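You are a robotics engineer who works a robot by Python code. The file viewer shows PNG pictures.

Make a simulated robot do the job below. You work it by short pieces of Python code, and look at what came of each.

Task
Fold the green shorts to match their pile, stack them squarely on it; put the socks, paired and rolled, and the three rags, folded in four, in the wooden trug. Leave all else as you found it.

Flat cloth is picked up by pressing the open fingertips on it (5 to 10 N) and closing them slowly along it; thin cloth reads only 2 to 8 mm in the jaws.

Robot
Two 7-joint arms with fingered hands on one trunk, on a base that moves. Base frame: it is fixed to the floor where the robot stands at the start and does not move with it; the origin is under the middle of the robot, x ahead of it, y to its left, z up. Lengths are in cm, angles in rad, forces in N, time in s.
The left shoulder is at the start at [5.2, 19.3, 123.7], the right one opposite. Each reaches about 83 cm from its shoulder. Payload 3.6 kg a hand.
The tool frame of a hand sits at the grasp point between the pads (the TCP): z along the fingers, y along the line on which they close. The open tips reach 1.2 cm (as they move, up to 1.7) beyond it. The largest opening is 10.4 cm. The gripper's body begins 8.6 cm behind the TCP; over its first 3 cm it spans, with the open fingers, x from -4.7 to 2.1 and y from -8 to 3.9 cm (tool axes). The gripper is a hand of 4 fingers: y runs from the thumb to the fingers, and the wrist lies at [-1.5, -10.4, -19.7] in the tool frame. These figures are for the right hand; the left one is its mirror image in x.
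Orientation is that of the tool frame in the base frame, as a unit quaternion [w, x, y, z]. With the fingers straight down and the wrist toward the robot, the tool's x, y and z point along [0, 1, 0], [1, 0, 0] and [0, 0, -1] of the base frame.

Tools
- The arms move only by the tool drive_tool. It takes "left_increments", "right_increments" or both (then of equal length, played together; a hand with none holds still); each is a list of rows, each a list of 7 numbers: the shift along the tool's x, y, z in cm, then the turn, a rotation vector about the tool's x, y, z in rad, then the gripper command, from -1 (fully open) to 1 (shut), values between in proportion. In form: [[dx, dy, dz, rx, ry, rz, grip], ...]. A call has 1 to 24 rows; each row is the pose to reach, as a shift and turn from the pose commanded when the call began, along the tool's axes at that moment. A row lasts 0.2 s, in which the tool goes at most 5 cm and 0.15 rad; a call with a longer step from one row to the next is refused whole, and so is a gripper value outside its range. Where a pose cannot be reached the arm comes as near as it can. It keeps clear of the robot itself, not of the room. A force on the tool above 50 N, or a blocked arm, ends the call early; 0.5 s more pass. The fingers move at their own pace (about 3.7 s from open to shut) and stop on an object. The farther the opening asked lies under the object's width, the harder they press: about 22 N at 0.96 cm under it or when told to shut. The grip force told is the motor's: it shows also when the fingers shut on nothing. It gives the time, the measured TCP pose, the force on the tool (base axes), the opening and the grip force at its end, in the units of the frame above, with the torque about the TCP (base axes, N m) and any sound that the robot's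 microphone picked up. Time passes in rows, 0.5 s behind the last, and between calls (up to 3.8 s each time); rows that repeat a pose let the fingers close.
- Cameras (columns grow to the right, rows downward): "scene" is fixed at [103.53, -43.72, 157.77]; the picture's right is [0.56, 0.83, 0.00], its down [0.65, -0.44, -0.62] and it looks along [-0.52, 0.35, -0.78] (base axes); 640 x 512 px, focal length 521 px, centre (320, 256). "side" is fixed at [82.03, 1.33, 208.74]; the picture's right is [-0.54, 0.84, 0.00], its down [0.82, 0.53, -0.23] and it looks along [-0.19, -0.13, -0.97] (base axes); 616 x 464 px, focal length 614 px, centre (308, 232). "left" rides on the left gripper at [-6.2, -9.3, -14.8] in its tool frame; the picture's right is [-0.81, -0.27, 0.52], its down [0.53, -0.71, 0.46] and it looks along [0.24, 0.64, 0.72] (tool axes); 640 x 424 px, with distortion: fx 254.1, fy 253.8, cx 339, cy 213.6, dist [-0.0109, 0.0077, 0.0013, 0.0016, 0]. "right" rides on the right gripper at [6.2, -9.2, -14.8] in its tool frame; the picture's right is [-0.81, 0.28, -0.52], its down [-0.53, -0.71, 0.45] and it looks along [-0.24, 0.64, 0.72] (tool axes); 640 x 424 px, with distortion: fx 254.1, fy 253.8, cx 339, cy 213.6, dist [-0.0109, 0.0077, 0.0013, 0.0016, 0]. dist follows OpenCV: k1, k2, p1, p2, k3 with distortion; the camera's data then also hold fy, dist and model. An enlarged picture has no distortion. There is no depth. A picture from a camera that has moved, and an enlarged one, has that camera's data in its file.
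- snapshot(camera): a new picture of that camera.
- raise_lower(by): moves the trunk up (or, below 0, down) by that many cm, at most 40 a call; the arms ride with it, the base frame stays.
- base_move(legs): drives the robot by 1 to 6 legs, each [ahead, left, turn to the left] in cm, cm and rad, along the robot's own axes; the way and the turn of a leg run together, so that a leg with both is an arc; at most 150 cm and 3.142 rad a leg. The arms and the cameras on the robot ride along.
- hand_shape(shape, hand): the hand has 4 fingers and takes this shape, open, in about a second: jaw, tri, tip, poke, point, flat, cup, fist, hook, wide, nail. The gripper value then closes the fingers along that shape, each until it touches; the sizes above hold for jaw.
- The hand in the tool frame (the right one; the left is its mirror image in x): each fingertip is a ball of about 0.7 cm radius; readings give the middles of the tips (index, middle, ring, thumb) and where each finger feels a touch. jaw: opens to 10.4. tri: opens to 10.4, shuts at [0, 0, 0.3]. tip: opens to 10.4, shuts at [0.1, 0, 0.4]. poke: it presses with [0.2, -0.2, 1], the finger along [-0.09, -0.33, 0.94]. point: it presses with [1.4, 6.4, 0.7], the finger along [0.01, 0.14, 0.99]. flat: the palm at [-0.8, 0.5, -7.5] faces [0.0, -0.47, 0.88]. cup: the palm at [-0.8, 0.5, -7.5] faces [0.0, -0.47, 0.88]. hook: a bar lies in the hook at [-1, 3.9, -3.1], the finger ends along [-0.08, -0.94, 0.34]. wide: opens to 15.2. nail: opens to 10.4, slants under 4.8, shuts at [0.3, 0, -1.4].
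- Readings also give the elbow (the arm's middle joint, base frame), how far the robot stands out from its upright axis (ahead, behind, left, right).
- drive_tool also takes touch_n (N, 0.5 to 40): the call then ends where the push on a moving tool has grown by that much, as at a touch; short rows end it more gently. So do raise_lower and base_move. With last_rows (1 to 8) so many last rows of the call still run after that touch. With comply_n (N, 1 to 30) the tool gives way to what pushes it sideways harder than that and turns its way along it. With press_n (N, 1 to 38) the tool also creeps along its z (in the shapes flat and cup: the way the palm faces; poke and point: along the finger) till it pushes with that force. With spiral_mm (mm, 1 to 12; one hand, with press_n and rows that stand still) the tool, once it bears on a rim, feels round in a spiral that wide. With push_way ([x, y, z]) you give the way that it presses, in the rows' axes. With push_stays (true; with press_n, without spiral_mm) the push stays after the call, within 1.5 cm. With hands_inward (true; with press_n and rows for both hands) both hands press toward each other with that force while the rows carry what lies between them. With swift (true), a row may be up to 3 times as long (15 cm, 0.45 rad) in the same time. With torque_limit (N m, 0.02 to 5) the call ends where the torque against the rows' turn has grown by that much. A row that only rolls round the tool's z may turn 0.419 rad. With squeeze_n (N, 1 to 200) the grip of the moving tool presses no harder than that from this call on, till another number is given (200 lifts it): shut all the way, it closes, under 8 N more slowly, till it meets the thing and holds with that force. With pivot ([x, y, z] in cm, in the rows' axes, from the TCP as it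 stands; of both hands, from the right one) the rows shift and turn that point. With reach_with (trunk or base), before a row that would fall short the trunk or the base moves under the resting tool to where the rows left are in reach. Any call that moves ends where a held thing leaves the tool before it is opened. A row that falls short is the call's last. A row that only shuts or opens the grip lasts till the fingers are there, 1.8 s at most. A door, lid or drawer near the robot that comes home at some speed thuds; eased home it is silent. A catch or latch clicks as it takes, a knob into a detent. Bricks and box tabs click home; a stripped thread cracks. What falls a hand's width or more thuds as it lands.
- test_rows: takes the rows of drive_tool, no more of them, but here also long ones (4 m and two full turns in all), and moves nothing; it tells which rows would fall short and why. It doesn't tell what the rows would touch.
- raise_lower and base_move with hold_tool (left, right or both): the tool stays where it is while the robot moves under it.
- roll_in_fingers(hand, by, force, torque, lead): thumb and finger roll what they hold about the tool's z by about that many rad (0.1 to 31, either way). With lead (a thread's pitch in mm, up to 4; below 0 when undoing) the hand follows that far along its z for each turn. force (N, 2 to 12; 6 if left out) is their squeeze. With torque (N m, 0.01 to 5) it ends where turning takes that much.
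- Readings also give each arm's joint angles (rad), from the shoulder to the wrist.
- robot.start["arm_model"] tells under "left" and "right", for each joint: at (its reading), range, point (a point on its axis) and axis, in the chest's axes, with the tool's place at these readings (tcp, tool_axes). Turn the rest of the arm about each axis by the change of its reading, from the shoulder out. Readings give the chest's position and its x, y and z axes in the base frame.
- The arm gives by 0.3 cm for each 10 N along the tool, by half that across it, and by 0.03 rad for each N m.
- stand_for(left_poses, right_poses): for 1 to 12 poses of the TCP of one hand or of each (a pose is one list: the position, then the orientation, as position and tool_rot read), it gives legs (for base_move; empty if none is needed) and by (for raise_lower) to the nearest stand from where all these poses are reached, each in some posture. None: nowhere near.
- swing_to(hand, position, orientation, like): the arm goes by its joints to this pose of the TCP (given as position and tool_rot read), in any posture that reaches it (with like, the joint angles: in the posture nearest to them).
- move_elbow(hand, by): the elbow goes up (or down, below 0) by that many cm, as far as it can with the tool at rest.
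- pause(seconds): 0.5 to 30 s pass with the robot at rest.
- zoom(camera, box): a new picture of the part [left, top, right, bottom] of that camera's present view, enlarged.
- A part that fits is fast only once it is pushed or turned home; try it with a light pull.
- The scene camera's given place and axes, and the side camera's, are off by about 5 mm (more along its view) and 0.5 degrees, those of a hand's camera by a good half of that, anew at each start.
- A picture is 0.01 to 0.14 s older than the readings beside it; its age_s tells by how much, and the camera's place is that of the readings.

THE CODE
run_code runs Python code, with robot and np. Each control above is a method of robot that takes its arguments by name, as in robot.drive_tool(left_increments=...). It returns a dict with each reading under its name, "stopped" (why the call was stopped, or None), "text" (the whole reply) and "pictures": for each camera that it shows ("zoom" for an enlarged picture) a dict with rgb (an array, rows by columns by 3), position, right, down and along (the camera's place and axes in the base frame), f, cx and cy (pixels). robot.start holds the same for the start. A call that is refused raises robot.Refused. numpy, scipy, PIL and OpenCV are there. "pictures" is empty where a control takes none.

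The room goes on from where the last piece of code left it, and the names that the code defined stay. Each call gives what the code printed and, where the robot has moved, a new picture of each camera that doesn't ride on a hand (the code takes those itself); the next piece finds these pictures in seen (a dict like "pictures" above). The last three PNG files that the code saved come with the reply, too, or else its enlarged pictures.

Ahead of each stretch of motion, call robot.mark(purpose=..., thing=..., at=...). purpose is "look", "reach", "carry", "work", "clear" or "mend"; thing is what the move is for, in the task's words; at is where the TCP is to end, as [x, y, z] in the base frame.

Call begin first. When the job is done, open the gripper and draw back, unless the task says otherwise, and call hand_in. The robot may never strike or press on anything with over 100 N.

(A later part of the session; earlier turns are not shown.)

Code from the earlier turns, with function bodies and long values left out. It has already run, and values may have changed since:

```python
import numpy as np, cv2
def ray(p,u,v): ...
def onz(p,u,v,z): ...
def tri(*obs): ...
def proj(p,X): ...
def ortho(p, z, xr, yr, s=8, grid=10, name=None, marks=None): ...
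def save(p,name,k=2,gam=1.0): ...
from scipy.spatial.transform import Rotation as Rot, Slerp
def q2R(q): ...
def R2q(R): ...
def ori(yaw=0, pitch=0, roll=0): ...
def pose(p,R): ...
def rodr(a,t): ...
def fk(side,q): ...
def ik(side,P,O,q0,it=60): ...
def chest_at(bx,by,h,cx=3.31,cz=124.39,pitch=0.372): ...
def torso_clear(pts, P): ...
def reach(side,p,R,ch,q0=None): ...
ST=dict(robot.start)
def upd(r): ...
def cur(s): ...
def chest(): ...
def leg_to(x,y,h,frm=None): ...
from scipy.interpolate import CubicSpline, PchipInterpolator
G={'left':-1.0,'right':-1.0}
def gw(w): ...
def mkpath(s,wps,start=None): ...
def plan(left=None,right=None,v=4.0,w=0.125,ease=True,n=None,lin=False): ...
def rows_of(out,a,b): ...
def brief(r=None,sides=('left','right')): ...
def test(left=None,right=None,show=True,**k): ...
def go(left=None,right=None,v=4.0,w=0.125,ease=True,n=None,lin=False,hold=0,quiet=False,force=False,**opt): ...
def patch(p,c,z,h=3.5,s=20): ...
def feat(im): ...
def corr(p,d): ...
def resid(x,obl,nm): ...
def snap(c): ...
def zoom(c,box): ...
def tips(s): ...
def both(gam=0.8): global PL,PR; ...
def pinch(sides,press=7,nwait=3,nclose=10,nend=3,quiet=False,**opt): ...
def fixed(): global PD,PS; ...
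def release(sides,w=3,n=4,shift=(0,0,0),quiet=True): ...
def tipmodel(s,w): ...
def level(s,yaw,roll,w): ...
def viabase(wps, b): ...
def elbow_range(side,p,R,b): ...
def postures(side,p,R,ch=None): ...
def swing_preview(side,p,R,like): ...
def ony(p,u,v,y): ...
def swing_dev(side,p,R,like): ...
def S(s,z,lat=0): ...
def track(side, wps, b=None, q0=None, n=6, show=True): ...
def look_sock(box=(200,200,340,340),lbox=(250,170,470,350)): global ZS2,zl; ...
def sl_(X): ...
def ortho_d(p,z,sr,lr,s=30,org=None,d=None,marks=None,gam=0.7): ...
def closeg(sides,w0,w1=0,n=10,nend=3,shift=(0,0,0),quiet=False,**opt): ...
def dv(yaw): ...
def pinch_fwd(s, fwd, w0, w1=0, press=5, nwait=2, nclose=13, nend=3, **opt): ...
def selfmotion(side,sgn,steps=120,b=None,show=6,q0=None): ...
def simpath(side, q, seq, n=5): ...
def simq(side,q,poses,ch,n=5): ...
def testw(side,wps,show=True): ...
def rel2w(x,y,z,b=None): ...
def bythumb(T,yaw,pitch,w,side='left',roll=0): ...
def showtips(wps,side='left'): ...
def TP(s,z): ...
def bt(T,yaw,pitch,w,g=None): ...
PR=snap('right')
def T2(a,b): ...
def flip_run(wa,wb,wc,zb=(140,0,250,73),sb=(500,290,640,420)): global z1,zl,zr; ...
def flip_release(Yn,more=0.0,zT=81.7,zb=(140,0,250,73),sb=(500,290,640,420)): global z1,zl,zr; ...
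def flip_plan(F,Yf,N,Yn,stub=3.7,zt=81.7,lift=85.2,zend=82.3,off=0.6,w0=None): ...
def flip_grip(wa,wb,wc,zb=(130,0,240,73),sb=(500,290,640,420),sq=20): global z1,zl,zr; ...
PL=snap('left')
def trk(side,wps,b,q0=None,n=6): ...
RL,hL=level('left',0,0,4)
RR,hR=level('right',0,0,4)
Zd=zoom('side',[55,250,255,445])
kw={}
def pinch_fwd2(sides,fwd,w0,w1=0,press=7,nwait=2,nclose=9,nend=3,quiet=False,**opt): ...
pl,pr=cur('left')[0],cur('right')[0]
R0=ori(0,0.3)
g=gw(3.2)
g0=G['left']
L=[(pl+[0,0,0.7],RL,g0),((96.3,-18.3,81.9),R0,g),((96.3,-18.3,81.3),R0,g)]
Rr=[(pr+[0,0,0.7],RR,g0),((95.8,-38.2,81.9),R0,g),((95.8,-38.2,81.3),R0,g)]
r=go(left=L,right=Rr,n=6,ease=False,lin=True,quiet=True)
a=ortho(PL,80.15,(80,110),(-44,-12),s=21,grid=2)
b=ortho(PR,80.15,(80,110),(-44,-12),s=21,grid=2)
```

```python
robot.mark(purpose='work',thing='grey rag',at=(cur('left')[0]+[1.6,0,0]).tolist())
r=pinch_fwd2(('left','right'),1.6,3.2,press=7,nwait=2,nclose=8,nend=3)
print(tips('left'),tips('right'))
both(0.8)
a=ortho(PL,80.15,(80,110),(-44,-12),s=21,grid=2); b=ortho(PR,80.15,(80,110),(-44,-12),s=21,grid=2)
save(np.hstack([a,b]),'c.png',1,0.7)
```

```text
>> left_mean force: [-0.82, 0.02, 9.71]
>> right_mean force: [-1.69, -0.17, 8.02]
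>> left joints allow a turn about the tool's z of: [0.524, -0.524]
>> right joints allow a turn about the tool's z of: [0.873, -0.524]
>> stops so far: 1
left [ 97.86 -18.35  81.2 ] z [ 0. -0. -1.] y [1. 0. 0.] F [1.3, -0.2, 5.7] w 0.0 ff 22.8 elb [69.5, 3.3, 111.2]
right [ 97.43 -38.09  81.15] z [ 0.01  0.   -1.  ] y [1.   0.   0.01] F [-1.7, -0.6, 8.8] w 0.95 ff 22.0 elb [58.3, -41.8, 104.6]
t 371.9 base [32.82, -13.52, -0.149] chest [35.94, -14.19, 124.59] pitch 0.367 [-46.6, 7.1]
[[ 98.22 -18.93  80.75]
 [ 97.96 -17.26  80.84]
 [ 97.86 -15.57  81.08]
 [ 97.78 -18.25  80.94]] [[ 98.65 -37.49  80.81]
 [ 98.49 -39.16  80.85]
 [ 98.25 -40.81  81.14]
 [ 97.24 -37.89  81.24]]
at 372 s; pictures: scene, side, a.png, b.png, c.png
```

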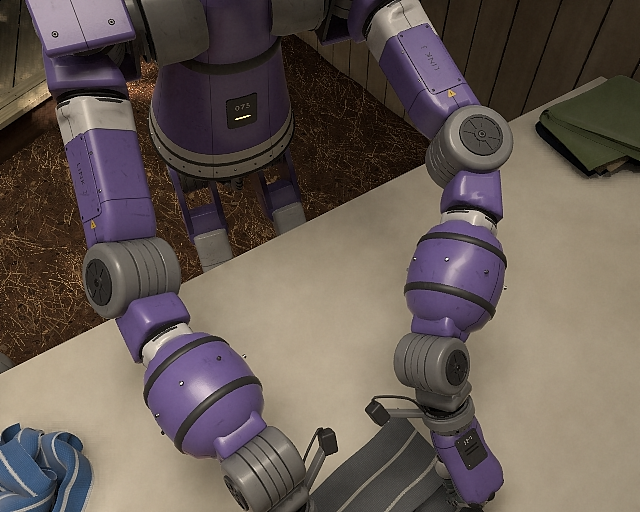

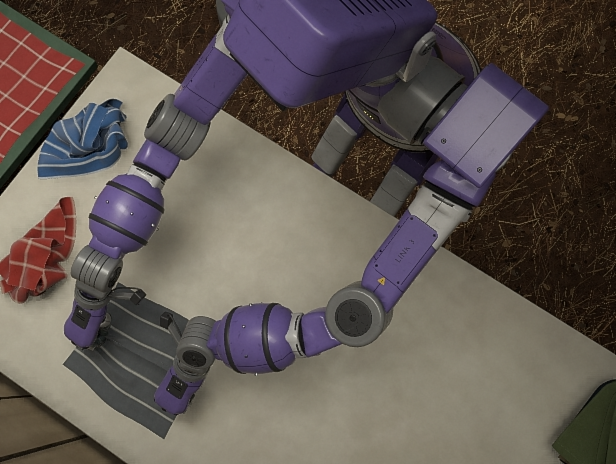

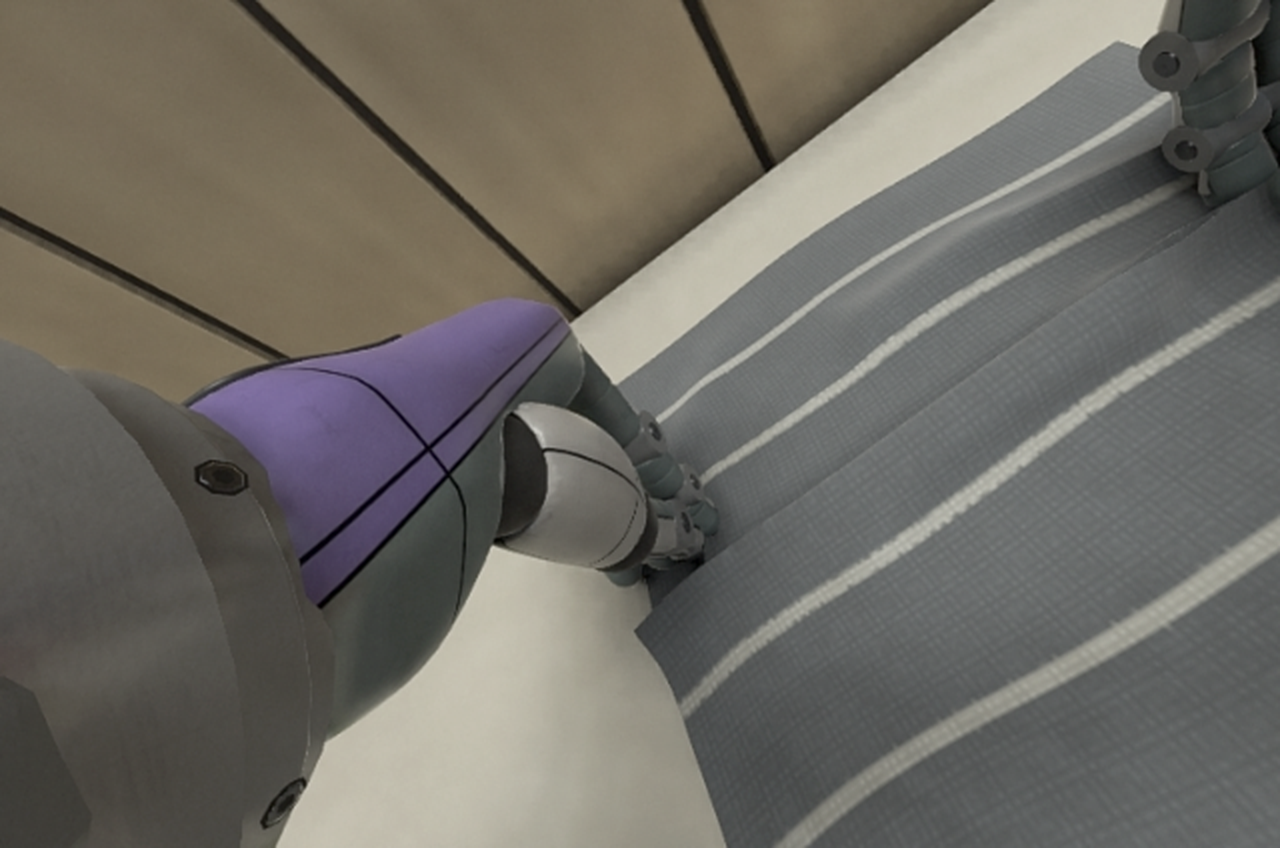

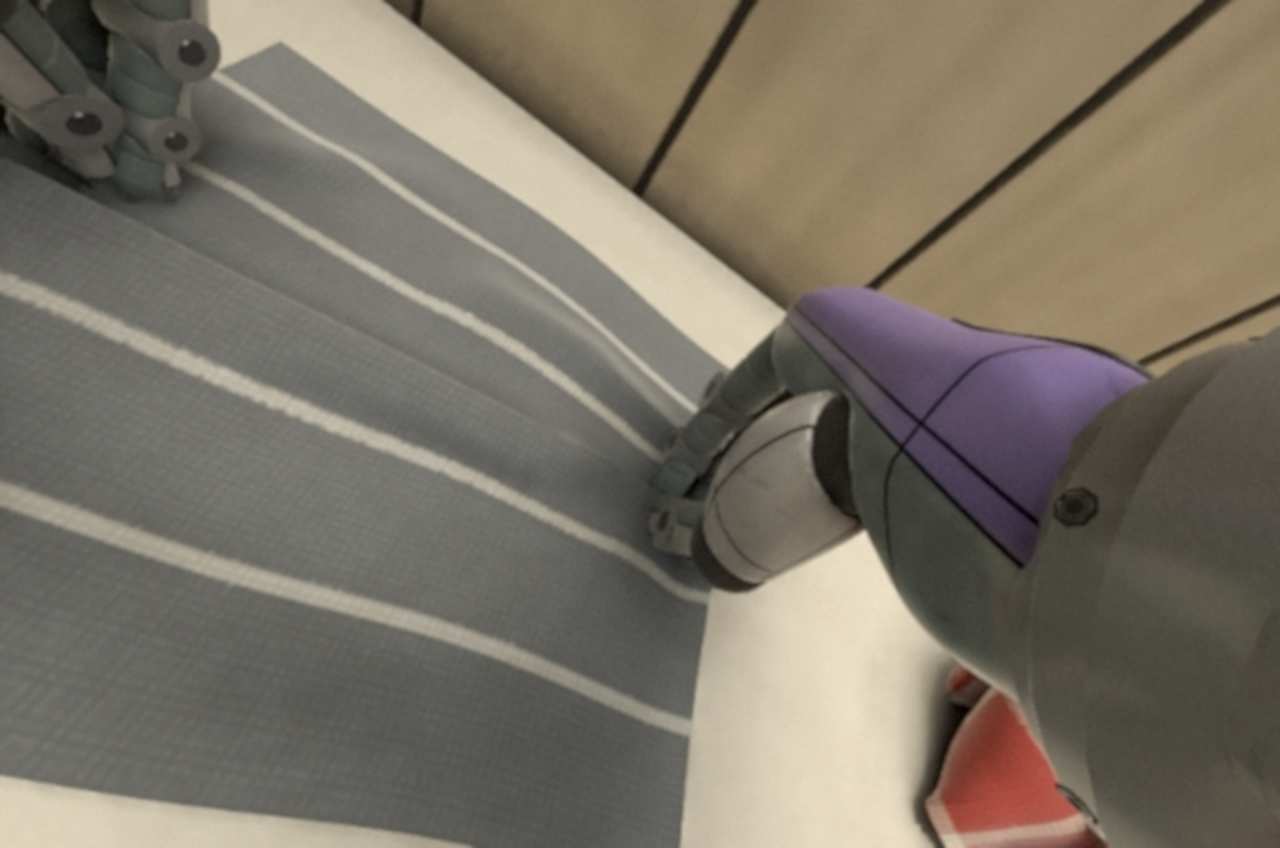

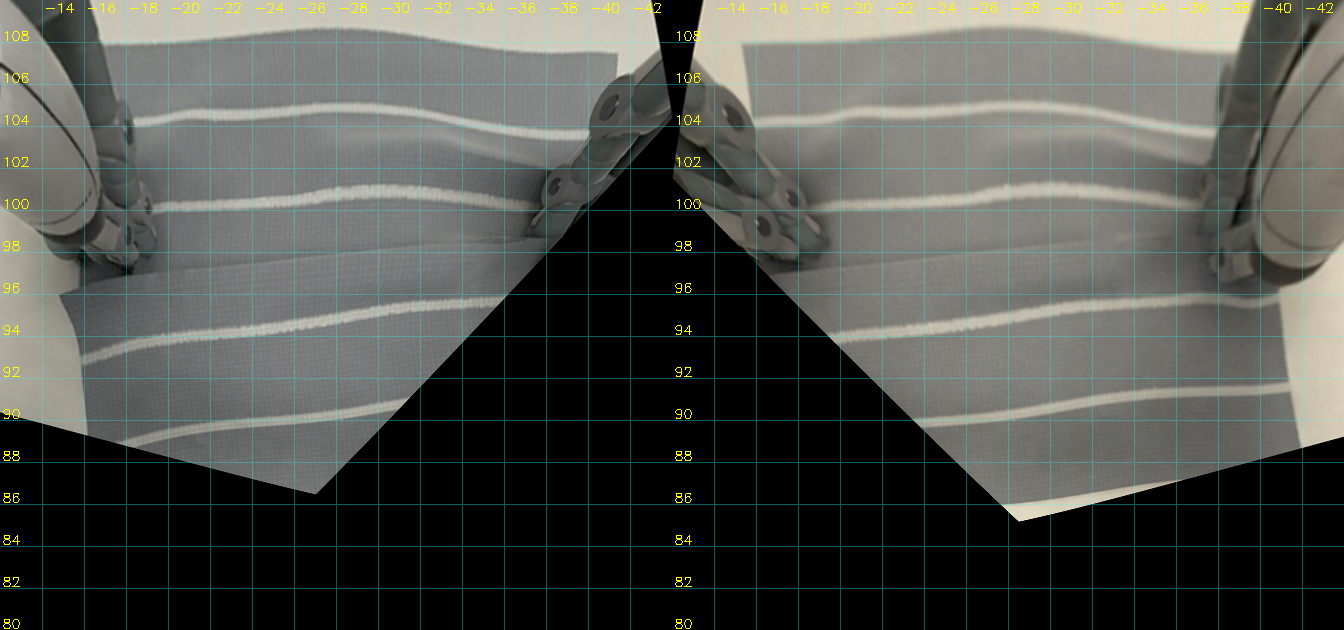

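```python
robot.mark(purpose='mend',thing='grey rag',at=[95.5,-18.3,82.5])
pl,Rl=cur('left'); pr,Rr_=cur('right'); R1=ori(0,1.0)
L=[(pl+[0,0,1.6],Rl,gw(0.8)),((96.6,-18.3,83.3),R1,gw(2.5)),((96.2,-18.3,83.2),R1,gw(4.4)),((95.9,-18.3,82.8),R1,gw(6)),((95.8,-18.3,82.3),R1,gw(7.4))]
Rr=[(pr+[-0.3,0,0],Rr_,gw(1.2)),((96.2,-38.15,81.15),Rr_,gw(2.9)),((95.4,-38.2,81.15),R1,gw(4.5)),((95.3,-38.2,82.1),R1,gw(5.5)),((95.2,-38.2,82.3),R1,gw(7.4))]
kw={}
for s,W in (('left',L),('right',Rr)):
    p,R=cur(s); P=np.array([p]+[w[0] for w in W],float); gs=[gw(0.3)]+[w[2] for w in W]; T=np.array([0,3,6,9,11,14.]); sl=Slerp(T,Rot.concatenate([R]+[w[1] for w in W]))
    kw[s+'_increments']=[[*R.inv().apply(PchipInterpolator(T,P)(t)-p).tolist(),*(R.inv()*sl(t)).as_rotvec().tolist(),float(np.interp(t,T,gs))] for t in range(1,15)]
r=upd(robot.drive_tool(**kw)); G['left']=G['right']=gw(7.4); brief(r); print(tips('left'),tips('right'))
both(0.8)
a=ortho(PL,80.15,(80,110),(-44,-12),s=21,grid=2); b=ortho(PR,80.15,(80,110),(-44,-12),s=21,grid=2)
save(np.hstack([a,b]),'c.png',1,0.7)
```

```text
>> left joints allow a turn about the tool's z of: [0.698, -0.873]
>> right joints allow a turn about the tool's z of: [1.222, -0.698]
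>> stops so far: 1
left [ 95.78 -18.2   82.03] z [ 0.01  0.   -1.  ] y [1.   0.   0.01] F [0.4, 0.4, 0.7] w 7.38 ff 0.0 elb [69.5, 5.6, 111.3]
right [ 95.14 -38.33  81.83] z [ 0.01  0.   -1.  ] y [ 1.   -0.    0.01] F [0.4, 0.0, -0.2] w 7.38 ff 0.1 elb [55.9, -43.6, 102.8]
t 376.0 base [32.82, -13.52, -0.149] chest [36.08, -14.22, 124.59] pitch 0.368 [-46.6, 7.0]
[[100.17 -18.87  81.67]
 [100.18 -17.09  81.65]
 [100.2  -15.39  81.94]
 [ 91.36 -18.25  81.59]] [[ 99.53 -37.72  81.48]
 [ 99.57 -39.35  81.52]
 [ 99.52 -41.16  81.86]
 [ 90.67 -38.27  81.46]]
at 376 s; pictures: scene, side, a.png, b.png, c.png
```

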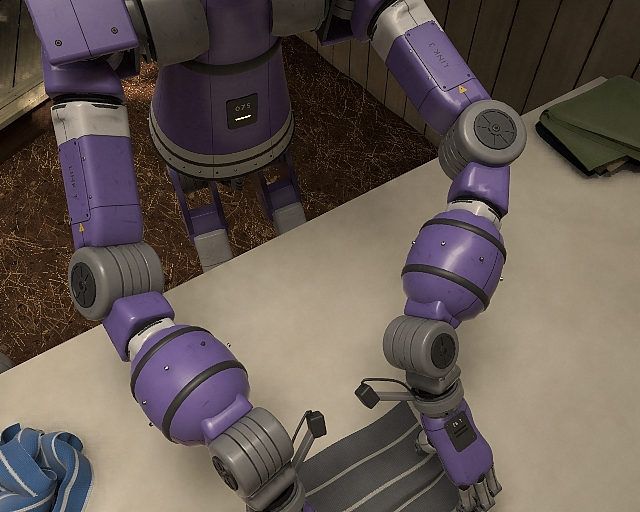

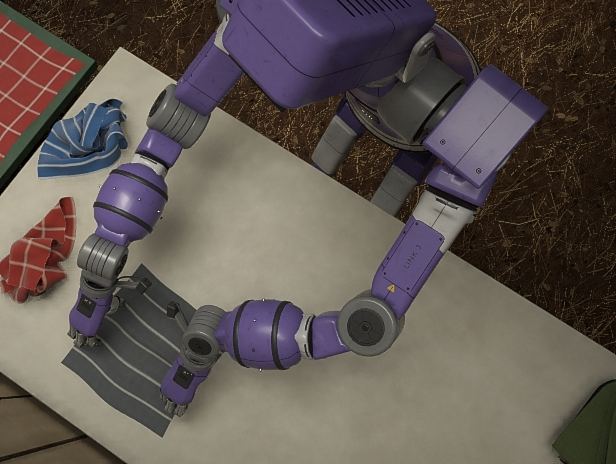

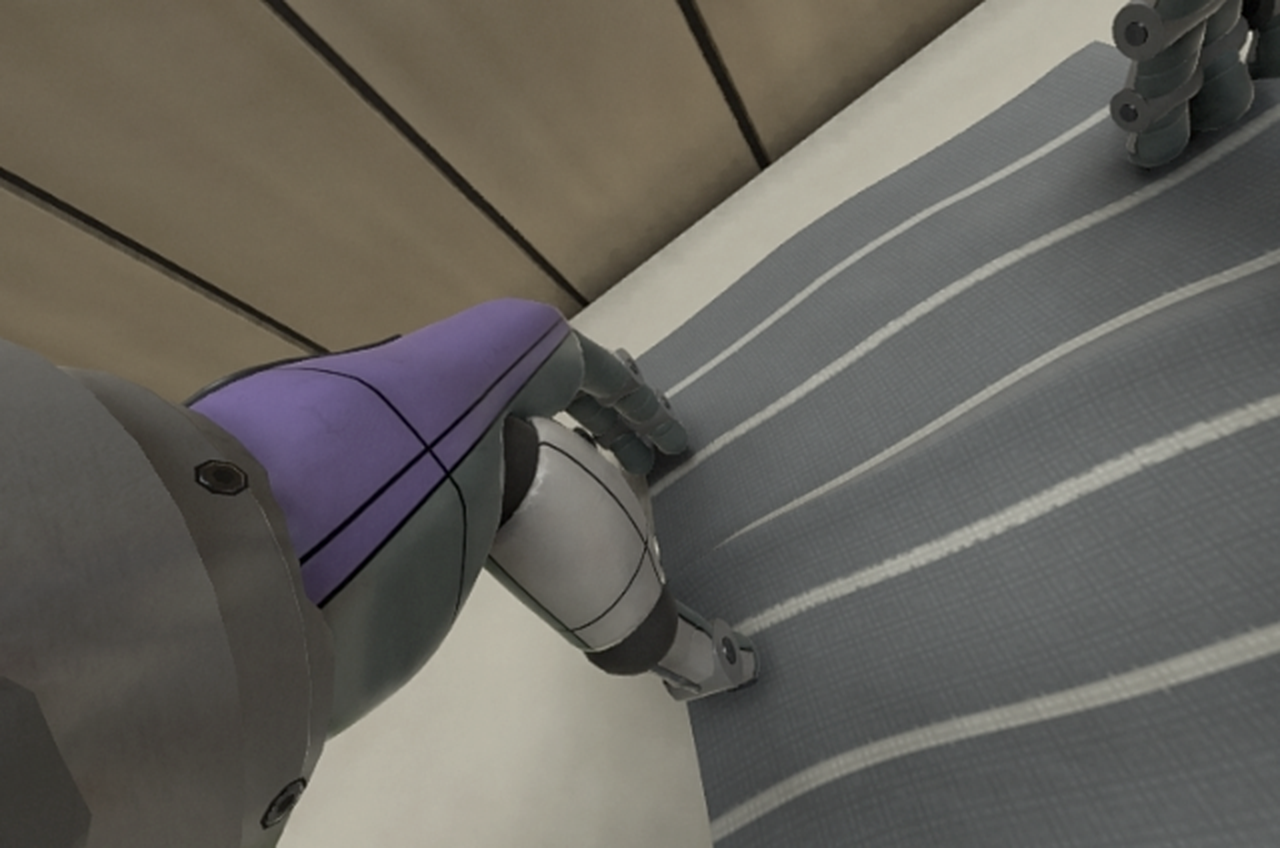

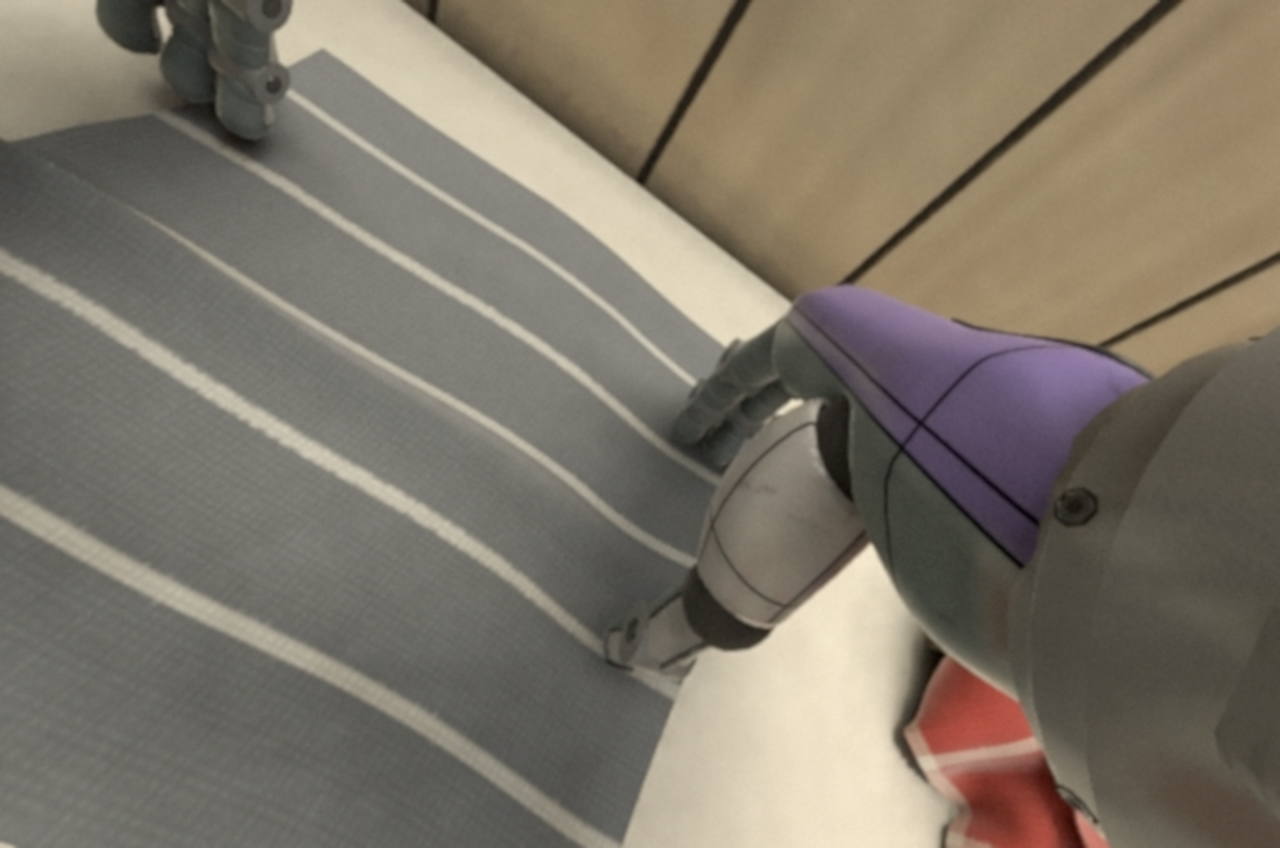

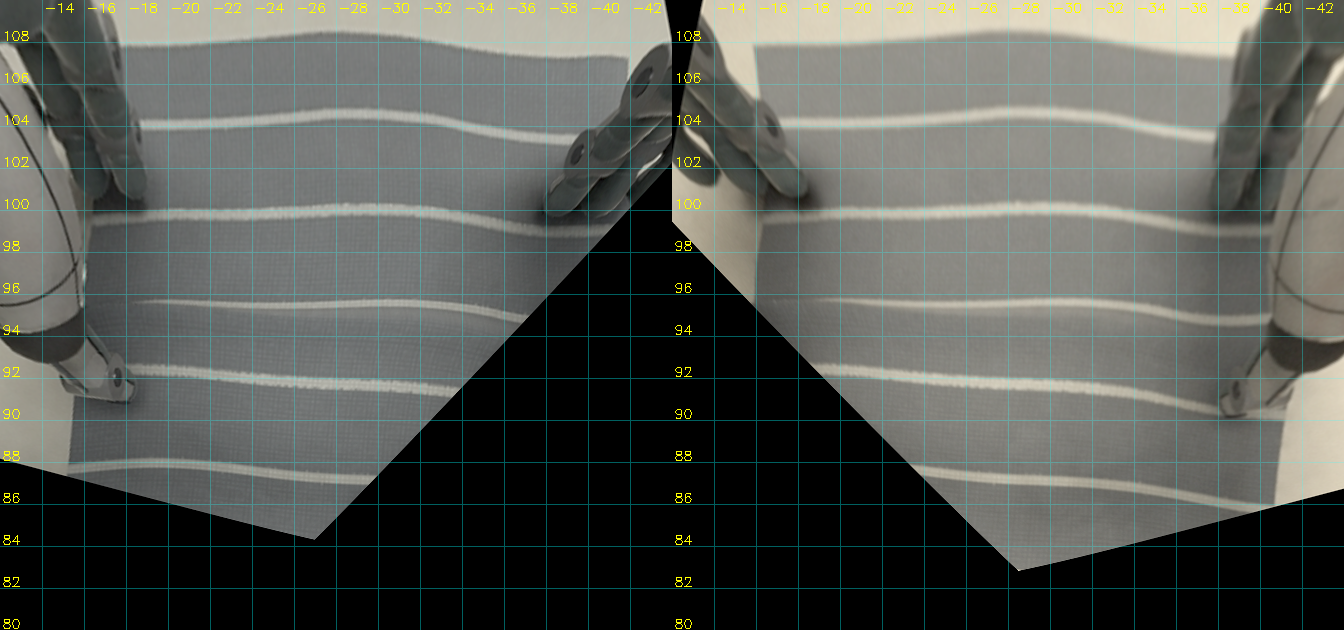

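```python
R2=ori(0,0.4); g=gw(7.4)
robot.mark(purpose='work',thing='grey rag',at=[95.75,-18.6,81.1])
r=go(left=[((95.75,-18.6,81.3),R2,g)],right=[((94.65,-38.2,81.3),R2,g)],n=2,ease=False,quiet=True)
print(tips('left'),tips('right'))
r=closeg(('left','right'),7.4,7.4,n=1,nend=0,quiet=True) if False else None
kw={s+'_increments':[[0,0,0,0,0,0,gw(w)] for w in [7.4]*3+list(np.linspace(7.4,4.2,8)[1:])] for s in ('left','right')}
r=upd(robot.drive_tool(**kw,press_n=9)); G['left']=G['right']=gw(4.2); brief(r); print(tips('left'),tips('right'),ST['left_wrist_torque'],ST['right_wrist_torque'])
both(0.8)
a=ortho(PL,80.15,(80,110),(-44,-12),s=21,grid=2); b=ortho(PR,80.15,(80,110),(-44,-12),s=21,grid=2)
save(np.hstack([a,b]),'c.png',1,0.7)
```

```text
[[100.11 -19.28  80.9 ]
 [100.14 -17.5   80.87]
 [100.18 -15.8   81.14]
 [ 91.3  -18.59  80.87]] [[ 99.01 -37.52  80.94]
 [ 99.07 -39.14  80.98]
 [ 99.04 -40.96  81.32]
 [ 90.16 -38.14  80.92]]
>> left_mean force: [0.7, 0.72, 8.1]
>> right_mean force: [0.45, -0.29, 8.03]
>> left joints allow a turn about the tool's z of: [0.698, -0.698]
>> right joints allow a turn about the tool's z of: [1.222, -0.698]
>> stops so far: 1
left [ 95.93 -18.7   81.14] z [ 0.02 -0.01 -1.  ] y [ 1.   -0.01  0.02] F [2.4, -0.5, 10.9] w 2.97 ff 1.4 elb [69.2, 4.9, 110.7]
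right [ 94.78 -38.04  81.11] z [ 0.02  0.   -1.  ] y [1.   0.01 0.02] F [2.4, 0.4, 8.5] w 3.53 ff 1.2 elb [55.5, -43.5, 102.4]
t 380.5 base [32.82, -13.52, -0.149] chest [35.96, -14.18, 124.61] pitch 0.366 [-46.6, 7.0]
[[ 98.12 -19.26  80.79]
 [ 98.31 -17.56  80.89]
 [ 97.79 -15.88  81.19]
 [ 94.31 -18.78  80.96]] [[ 97.14 -37.43  80.94]
 [ 97.27 -39.15  80.86]
 [ 96.89 -40.86  81.12]
 [ 93.05 -37.99  80.94]] [-0.02, 0.0, -0.02] [0.01, 0.03, 0.04]
at 381 s; pictures: scene, side, a.png, b.png, c.png
```

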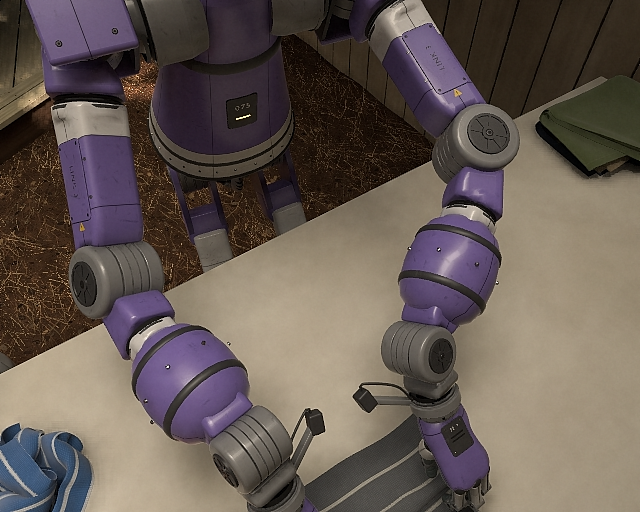

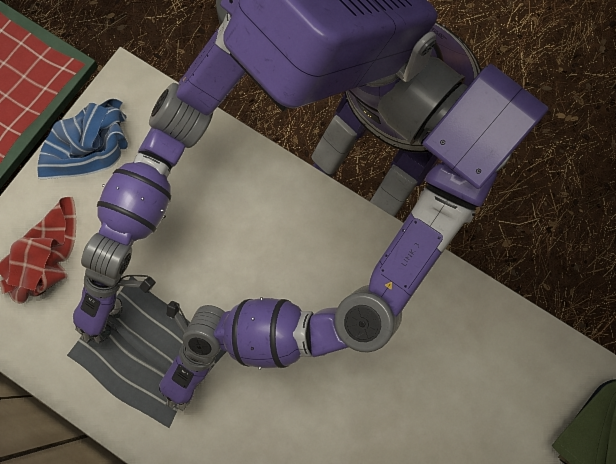

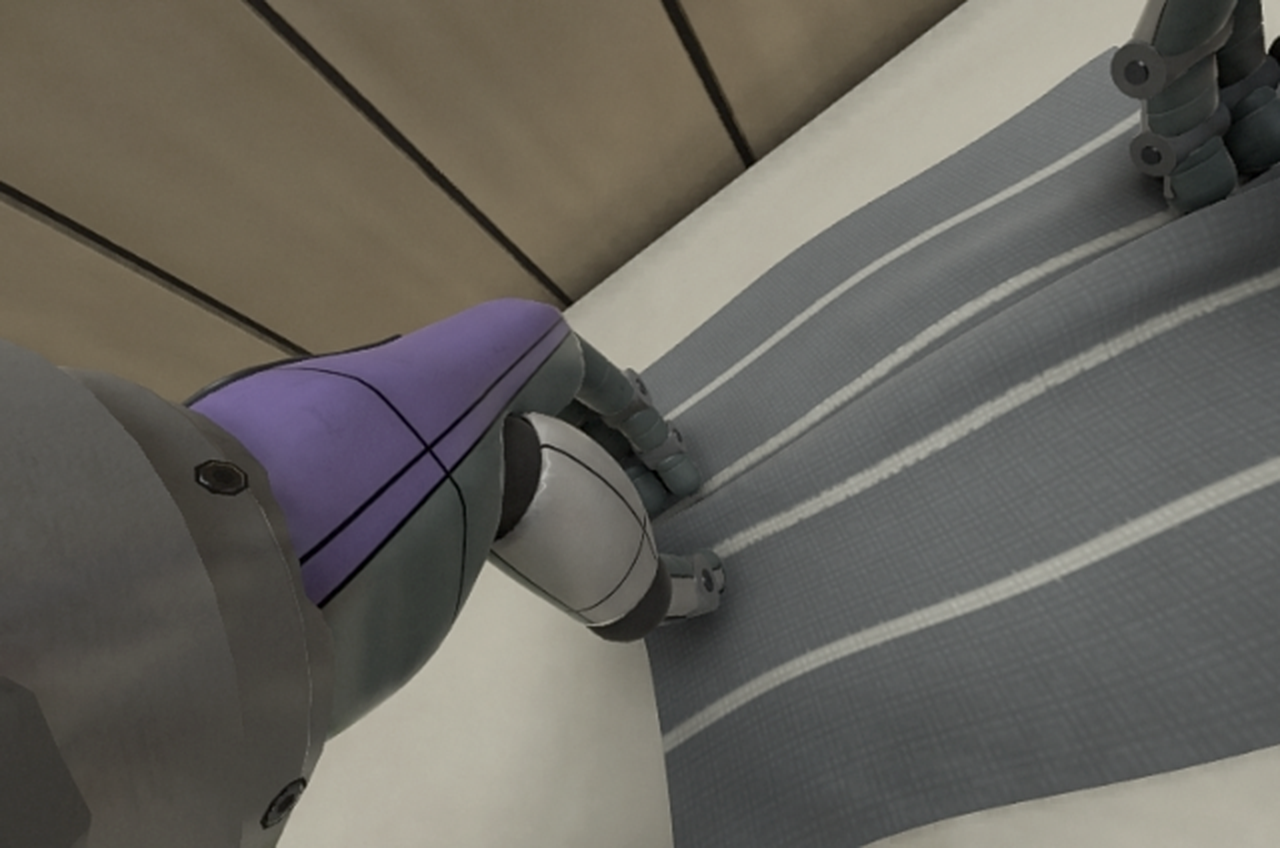

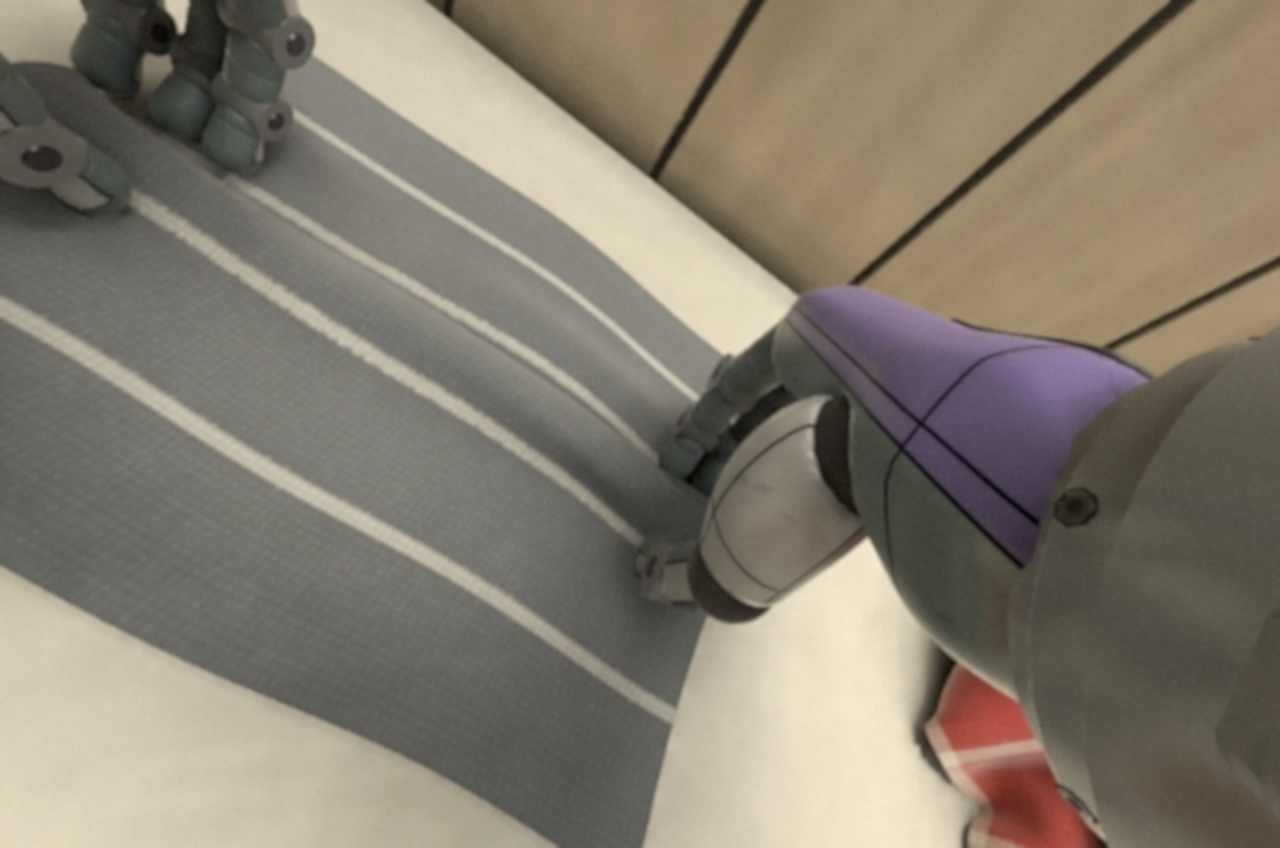

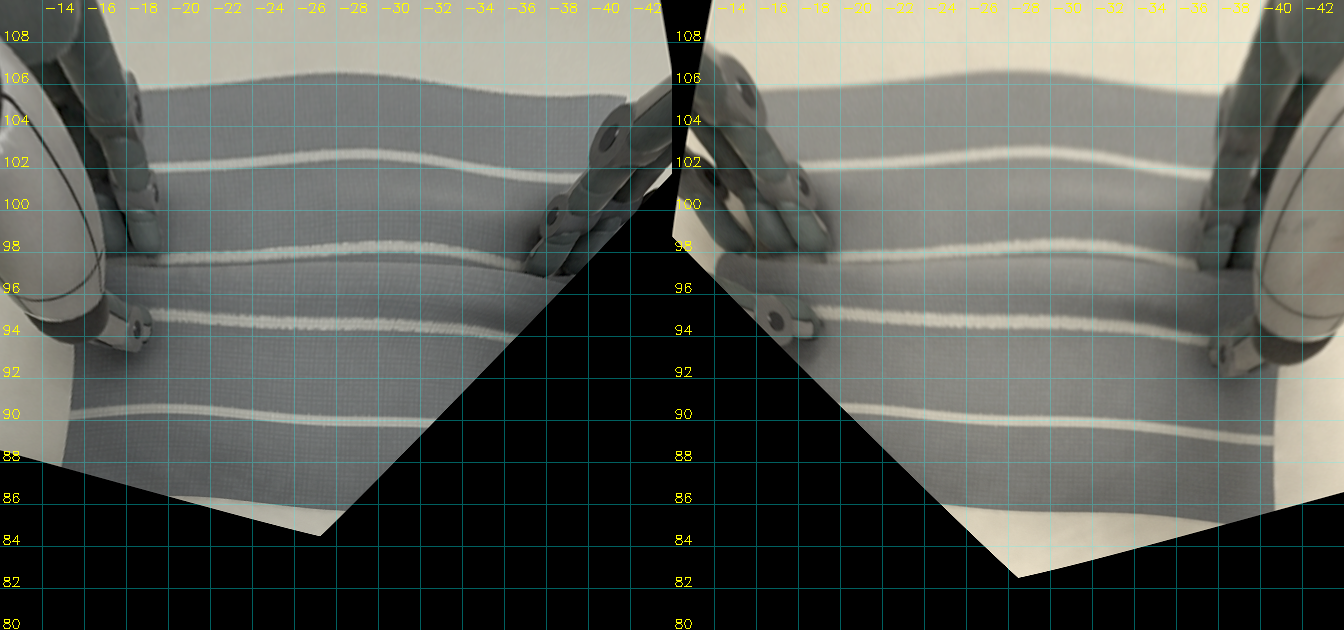

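```python
kw={s+'_increments':[[0,0,0,0,0,0,gw(w)] for w in list(np.linspace(4.2,0,10)[1:])+[0]*3] for s in ('left','right')}
r=upd(robot.drive_tool(**kw,press_n=9)); G['left']=G['right']=1.0; brief(r); print(tips('left'),tips('right'),ST['left_wrist_torque'],ST['right_wrist_torque'])
both(0.8)
a=ortho(PL,80.15,(80,110),(-44,-12),s=21,grid=2); b=ortho(PR,80.15,(80,110),(-44,-12),s=21,grid=2)
save(np.hstack([a,b]),'c.png',1,0.7)
```

```text
>> left_mean force: [0.78, 0.39, 8.79]
>> right_mean force: [1.31, 0.08, 8.65]
>> right_touch: [[0.95, 1.03, 1.09], -, -, -]
>> left joints allow a turn about the tool's z of: [0.698, -0.698]
>> right joints allow a turn about the tool's z of: [1.222, -0.698]
>> stops so far: 1
left [ 95.8  -18.83  81.12] z [ 0.02 -0.01 -1.  ] y [ 1.   -0.01  0.02] F [0.7, -1.7, 8.7] w 0.86 ff 21.9 elb [69.2, 4.9, 110.6]
right [ 94.8  -38.02  81.07] z [ 0.02  0.   -1.  ] y [1.   0.01 0.02] F [0.7, 1.8, 9.4] w 0.86 ff 22.2 elb [55.4, -43.5, 102.3]
t 384.4 base [32.82, -13.52, -0.149] chest [35.94, -14.19, 124.6] pitch 0.366 [-46.6, 7.0]
[[ 97.06 -19.38  80.8 ]
 [ 96.72 -17.74  80.89]
 [ 96.58 -15.99  81.13]
 [ 95.74 -18.94  81.1 ]] [[ 95.73 -37.56  80.85]
 [ 95.84 -39.15  80.76]
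 [ 95.65 -40.8   81.11]
 [ 94.5  -37.93  81.03]] [-0.1, 0.02, -0.05] [0.06, -0.05, 0.07]
at 385 s; pictures: scene, side, a.png, b.png, c.png
```

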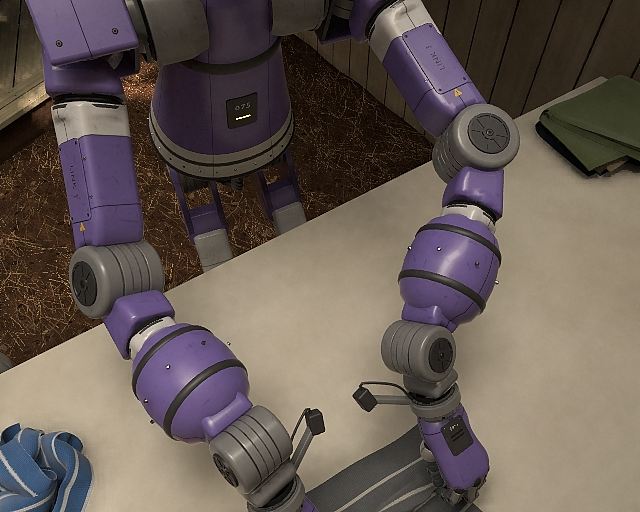

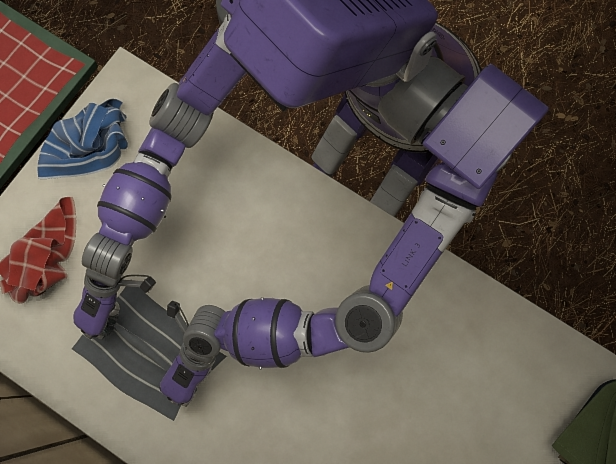

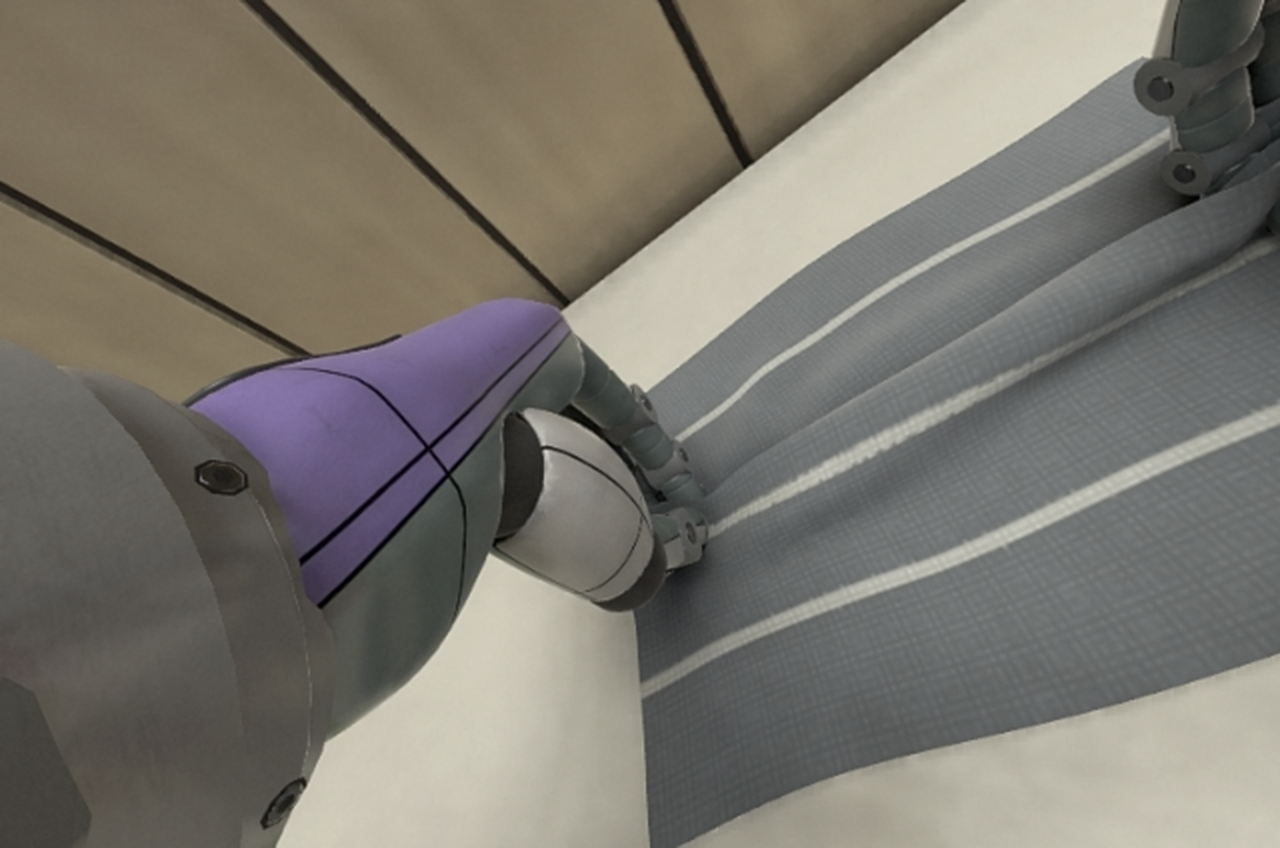

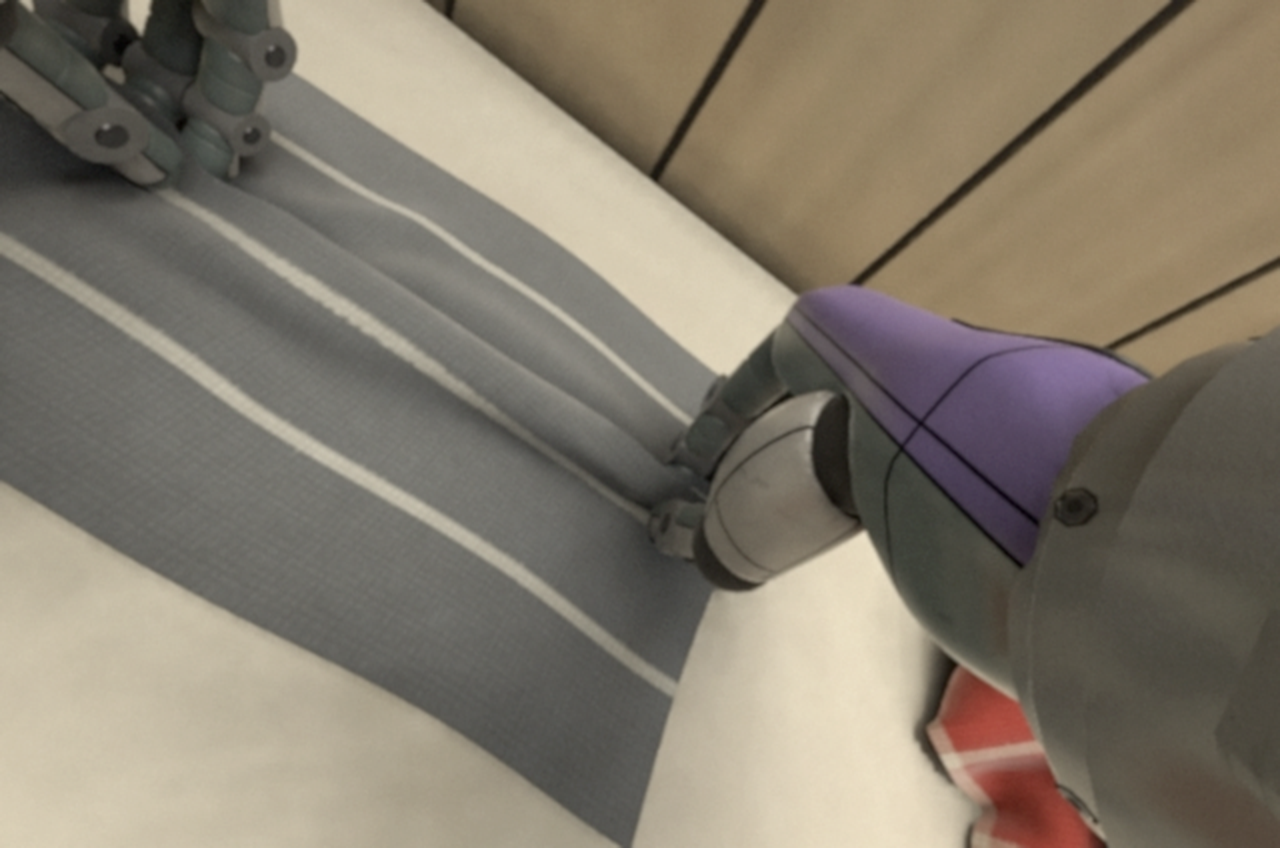

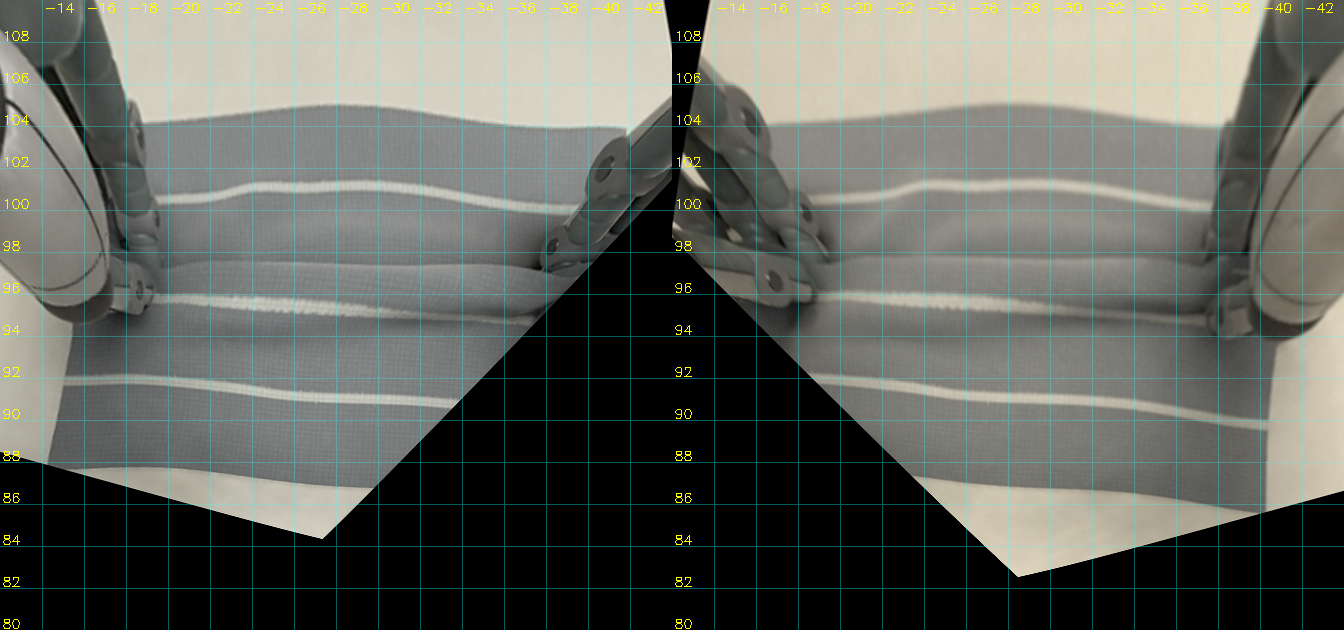

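```python
pl,Rl=cur('left'); pr,Rr_=cur('right')
L=[(pl+[0,0,3],Rl,1),((95.3,-18.7,94.5),ori(0,4),1)]
Rr=[(pr+[0,0,3],Rr_,1),((95.0,-38.1,94.5),ori(0,4),1)]
robot.mark(purpose='work',thing='grey rag',at=[95.3,-18.7,94.5])
r=go(left=L,right=Rr,v=1.8)
both(0.7)
Zc=zoom('scene',[300,380,500,512]);save(Zc,'c.png',1.6,0.6)
```

```text
>> left joints allow a turn about the tool's z of: [1.745, -1.222]
>> right joints allow a turn about the tool's z of: [1.047, -1.222]
>> stops so far: 1
left [ 95.35 -18.6   93.96] z [ 0.06  0.01 -1.  ] y [ 1.   -0.    0.06] F [0.2, -0.4, 0.3] w 0.36 ff 22.5 elb [71.0, 8.5, 116.3]
right [ 95.07 -38.17  93.89] z [ 0.05 -0.   -1.  ] y [ 1.   -0.    0.05] F [0.4, 0.6, -0.2] w 0.79 ff 21.6 elb [56.6, -45.9, 104.7]
t 386.9 base [32.82, -13.52, -0.149] chest [36.11, -14.22, 124.53] pitch 0.369 [-46.6, 7.0]
at 388 s; pictures: scene, side, a.png, b.png, c.png
```

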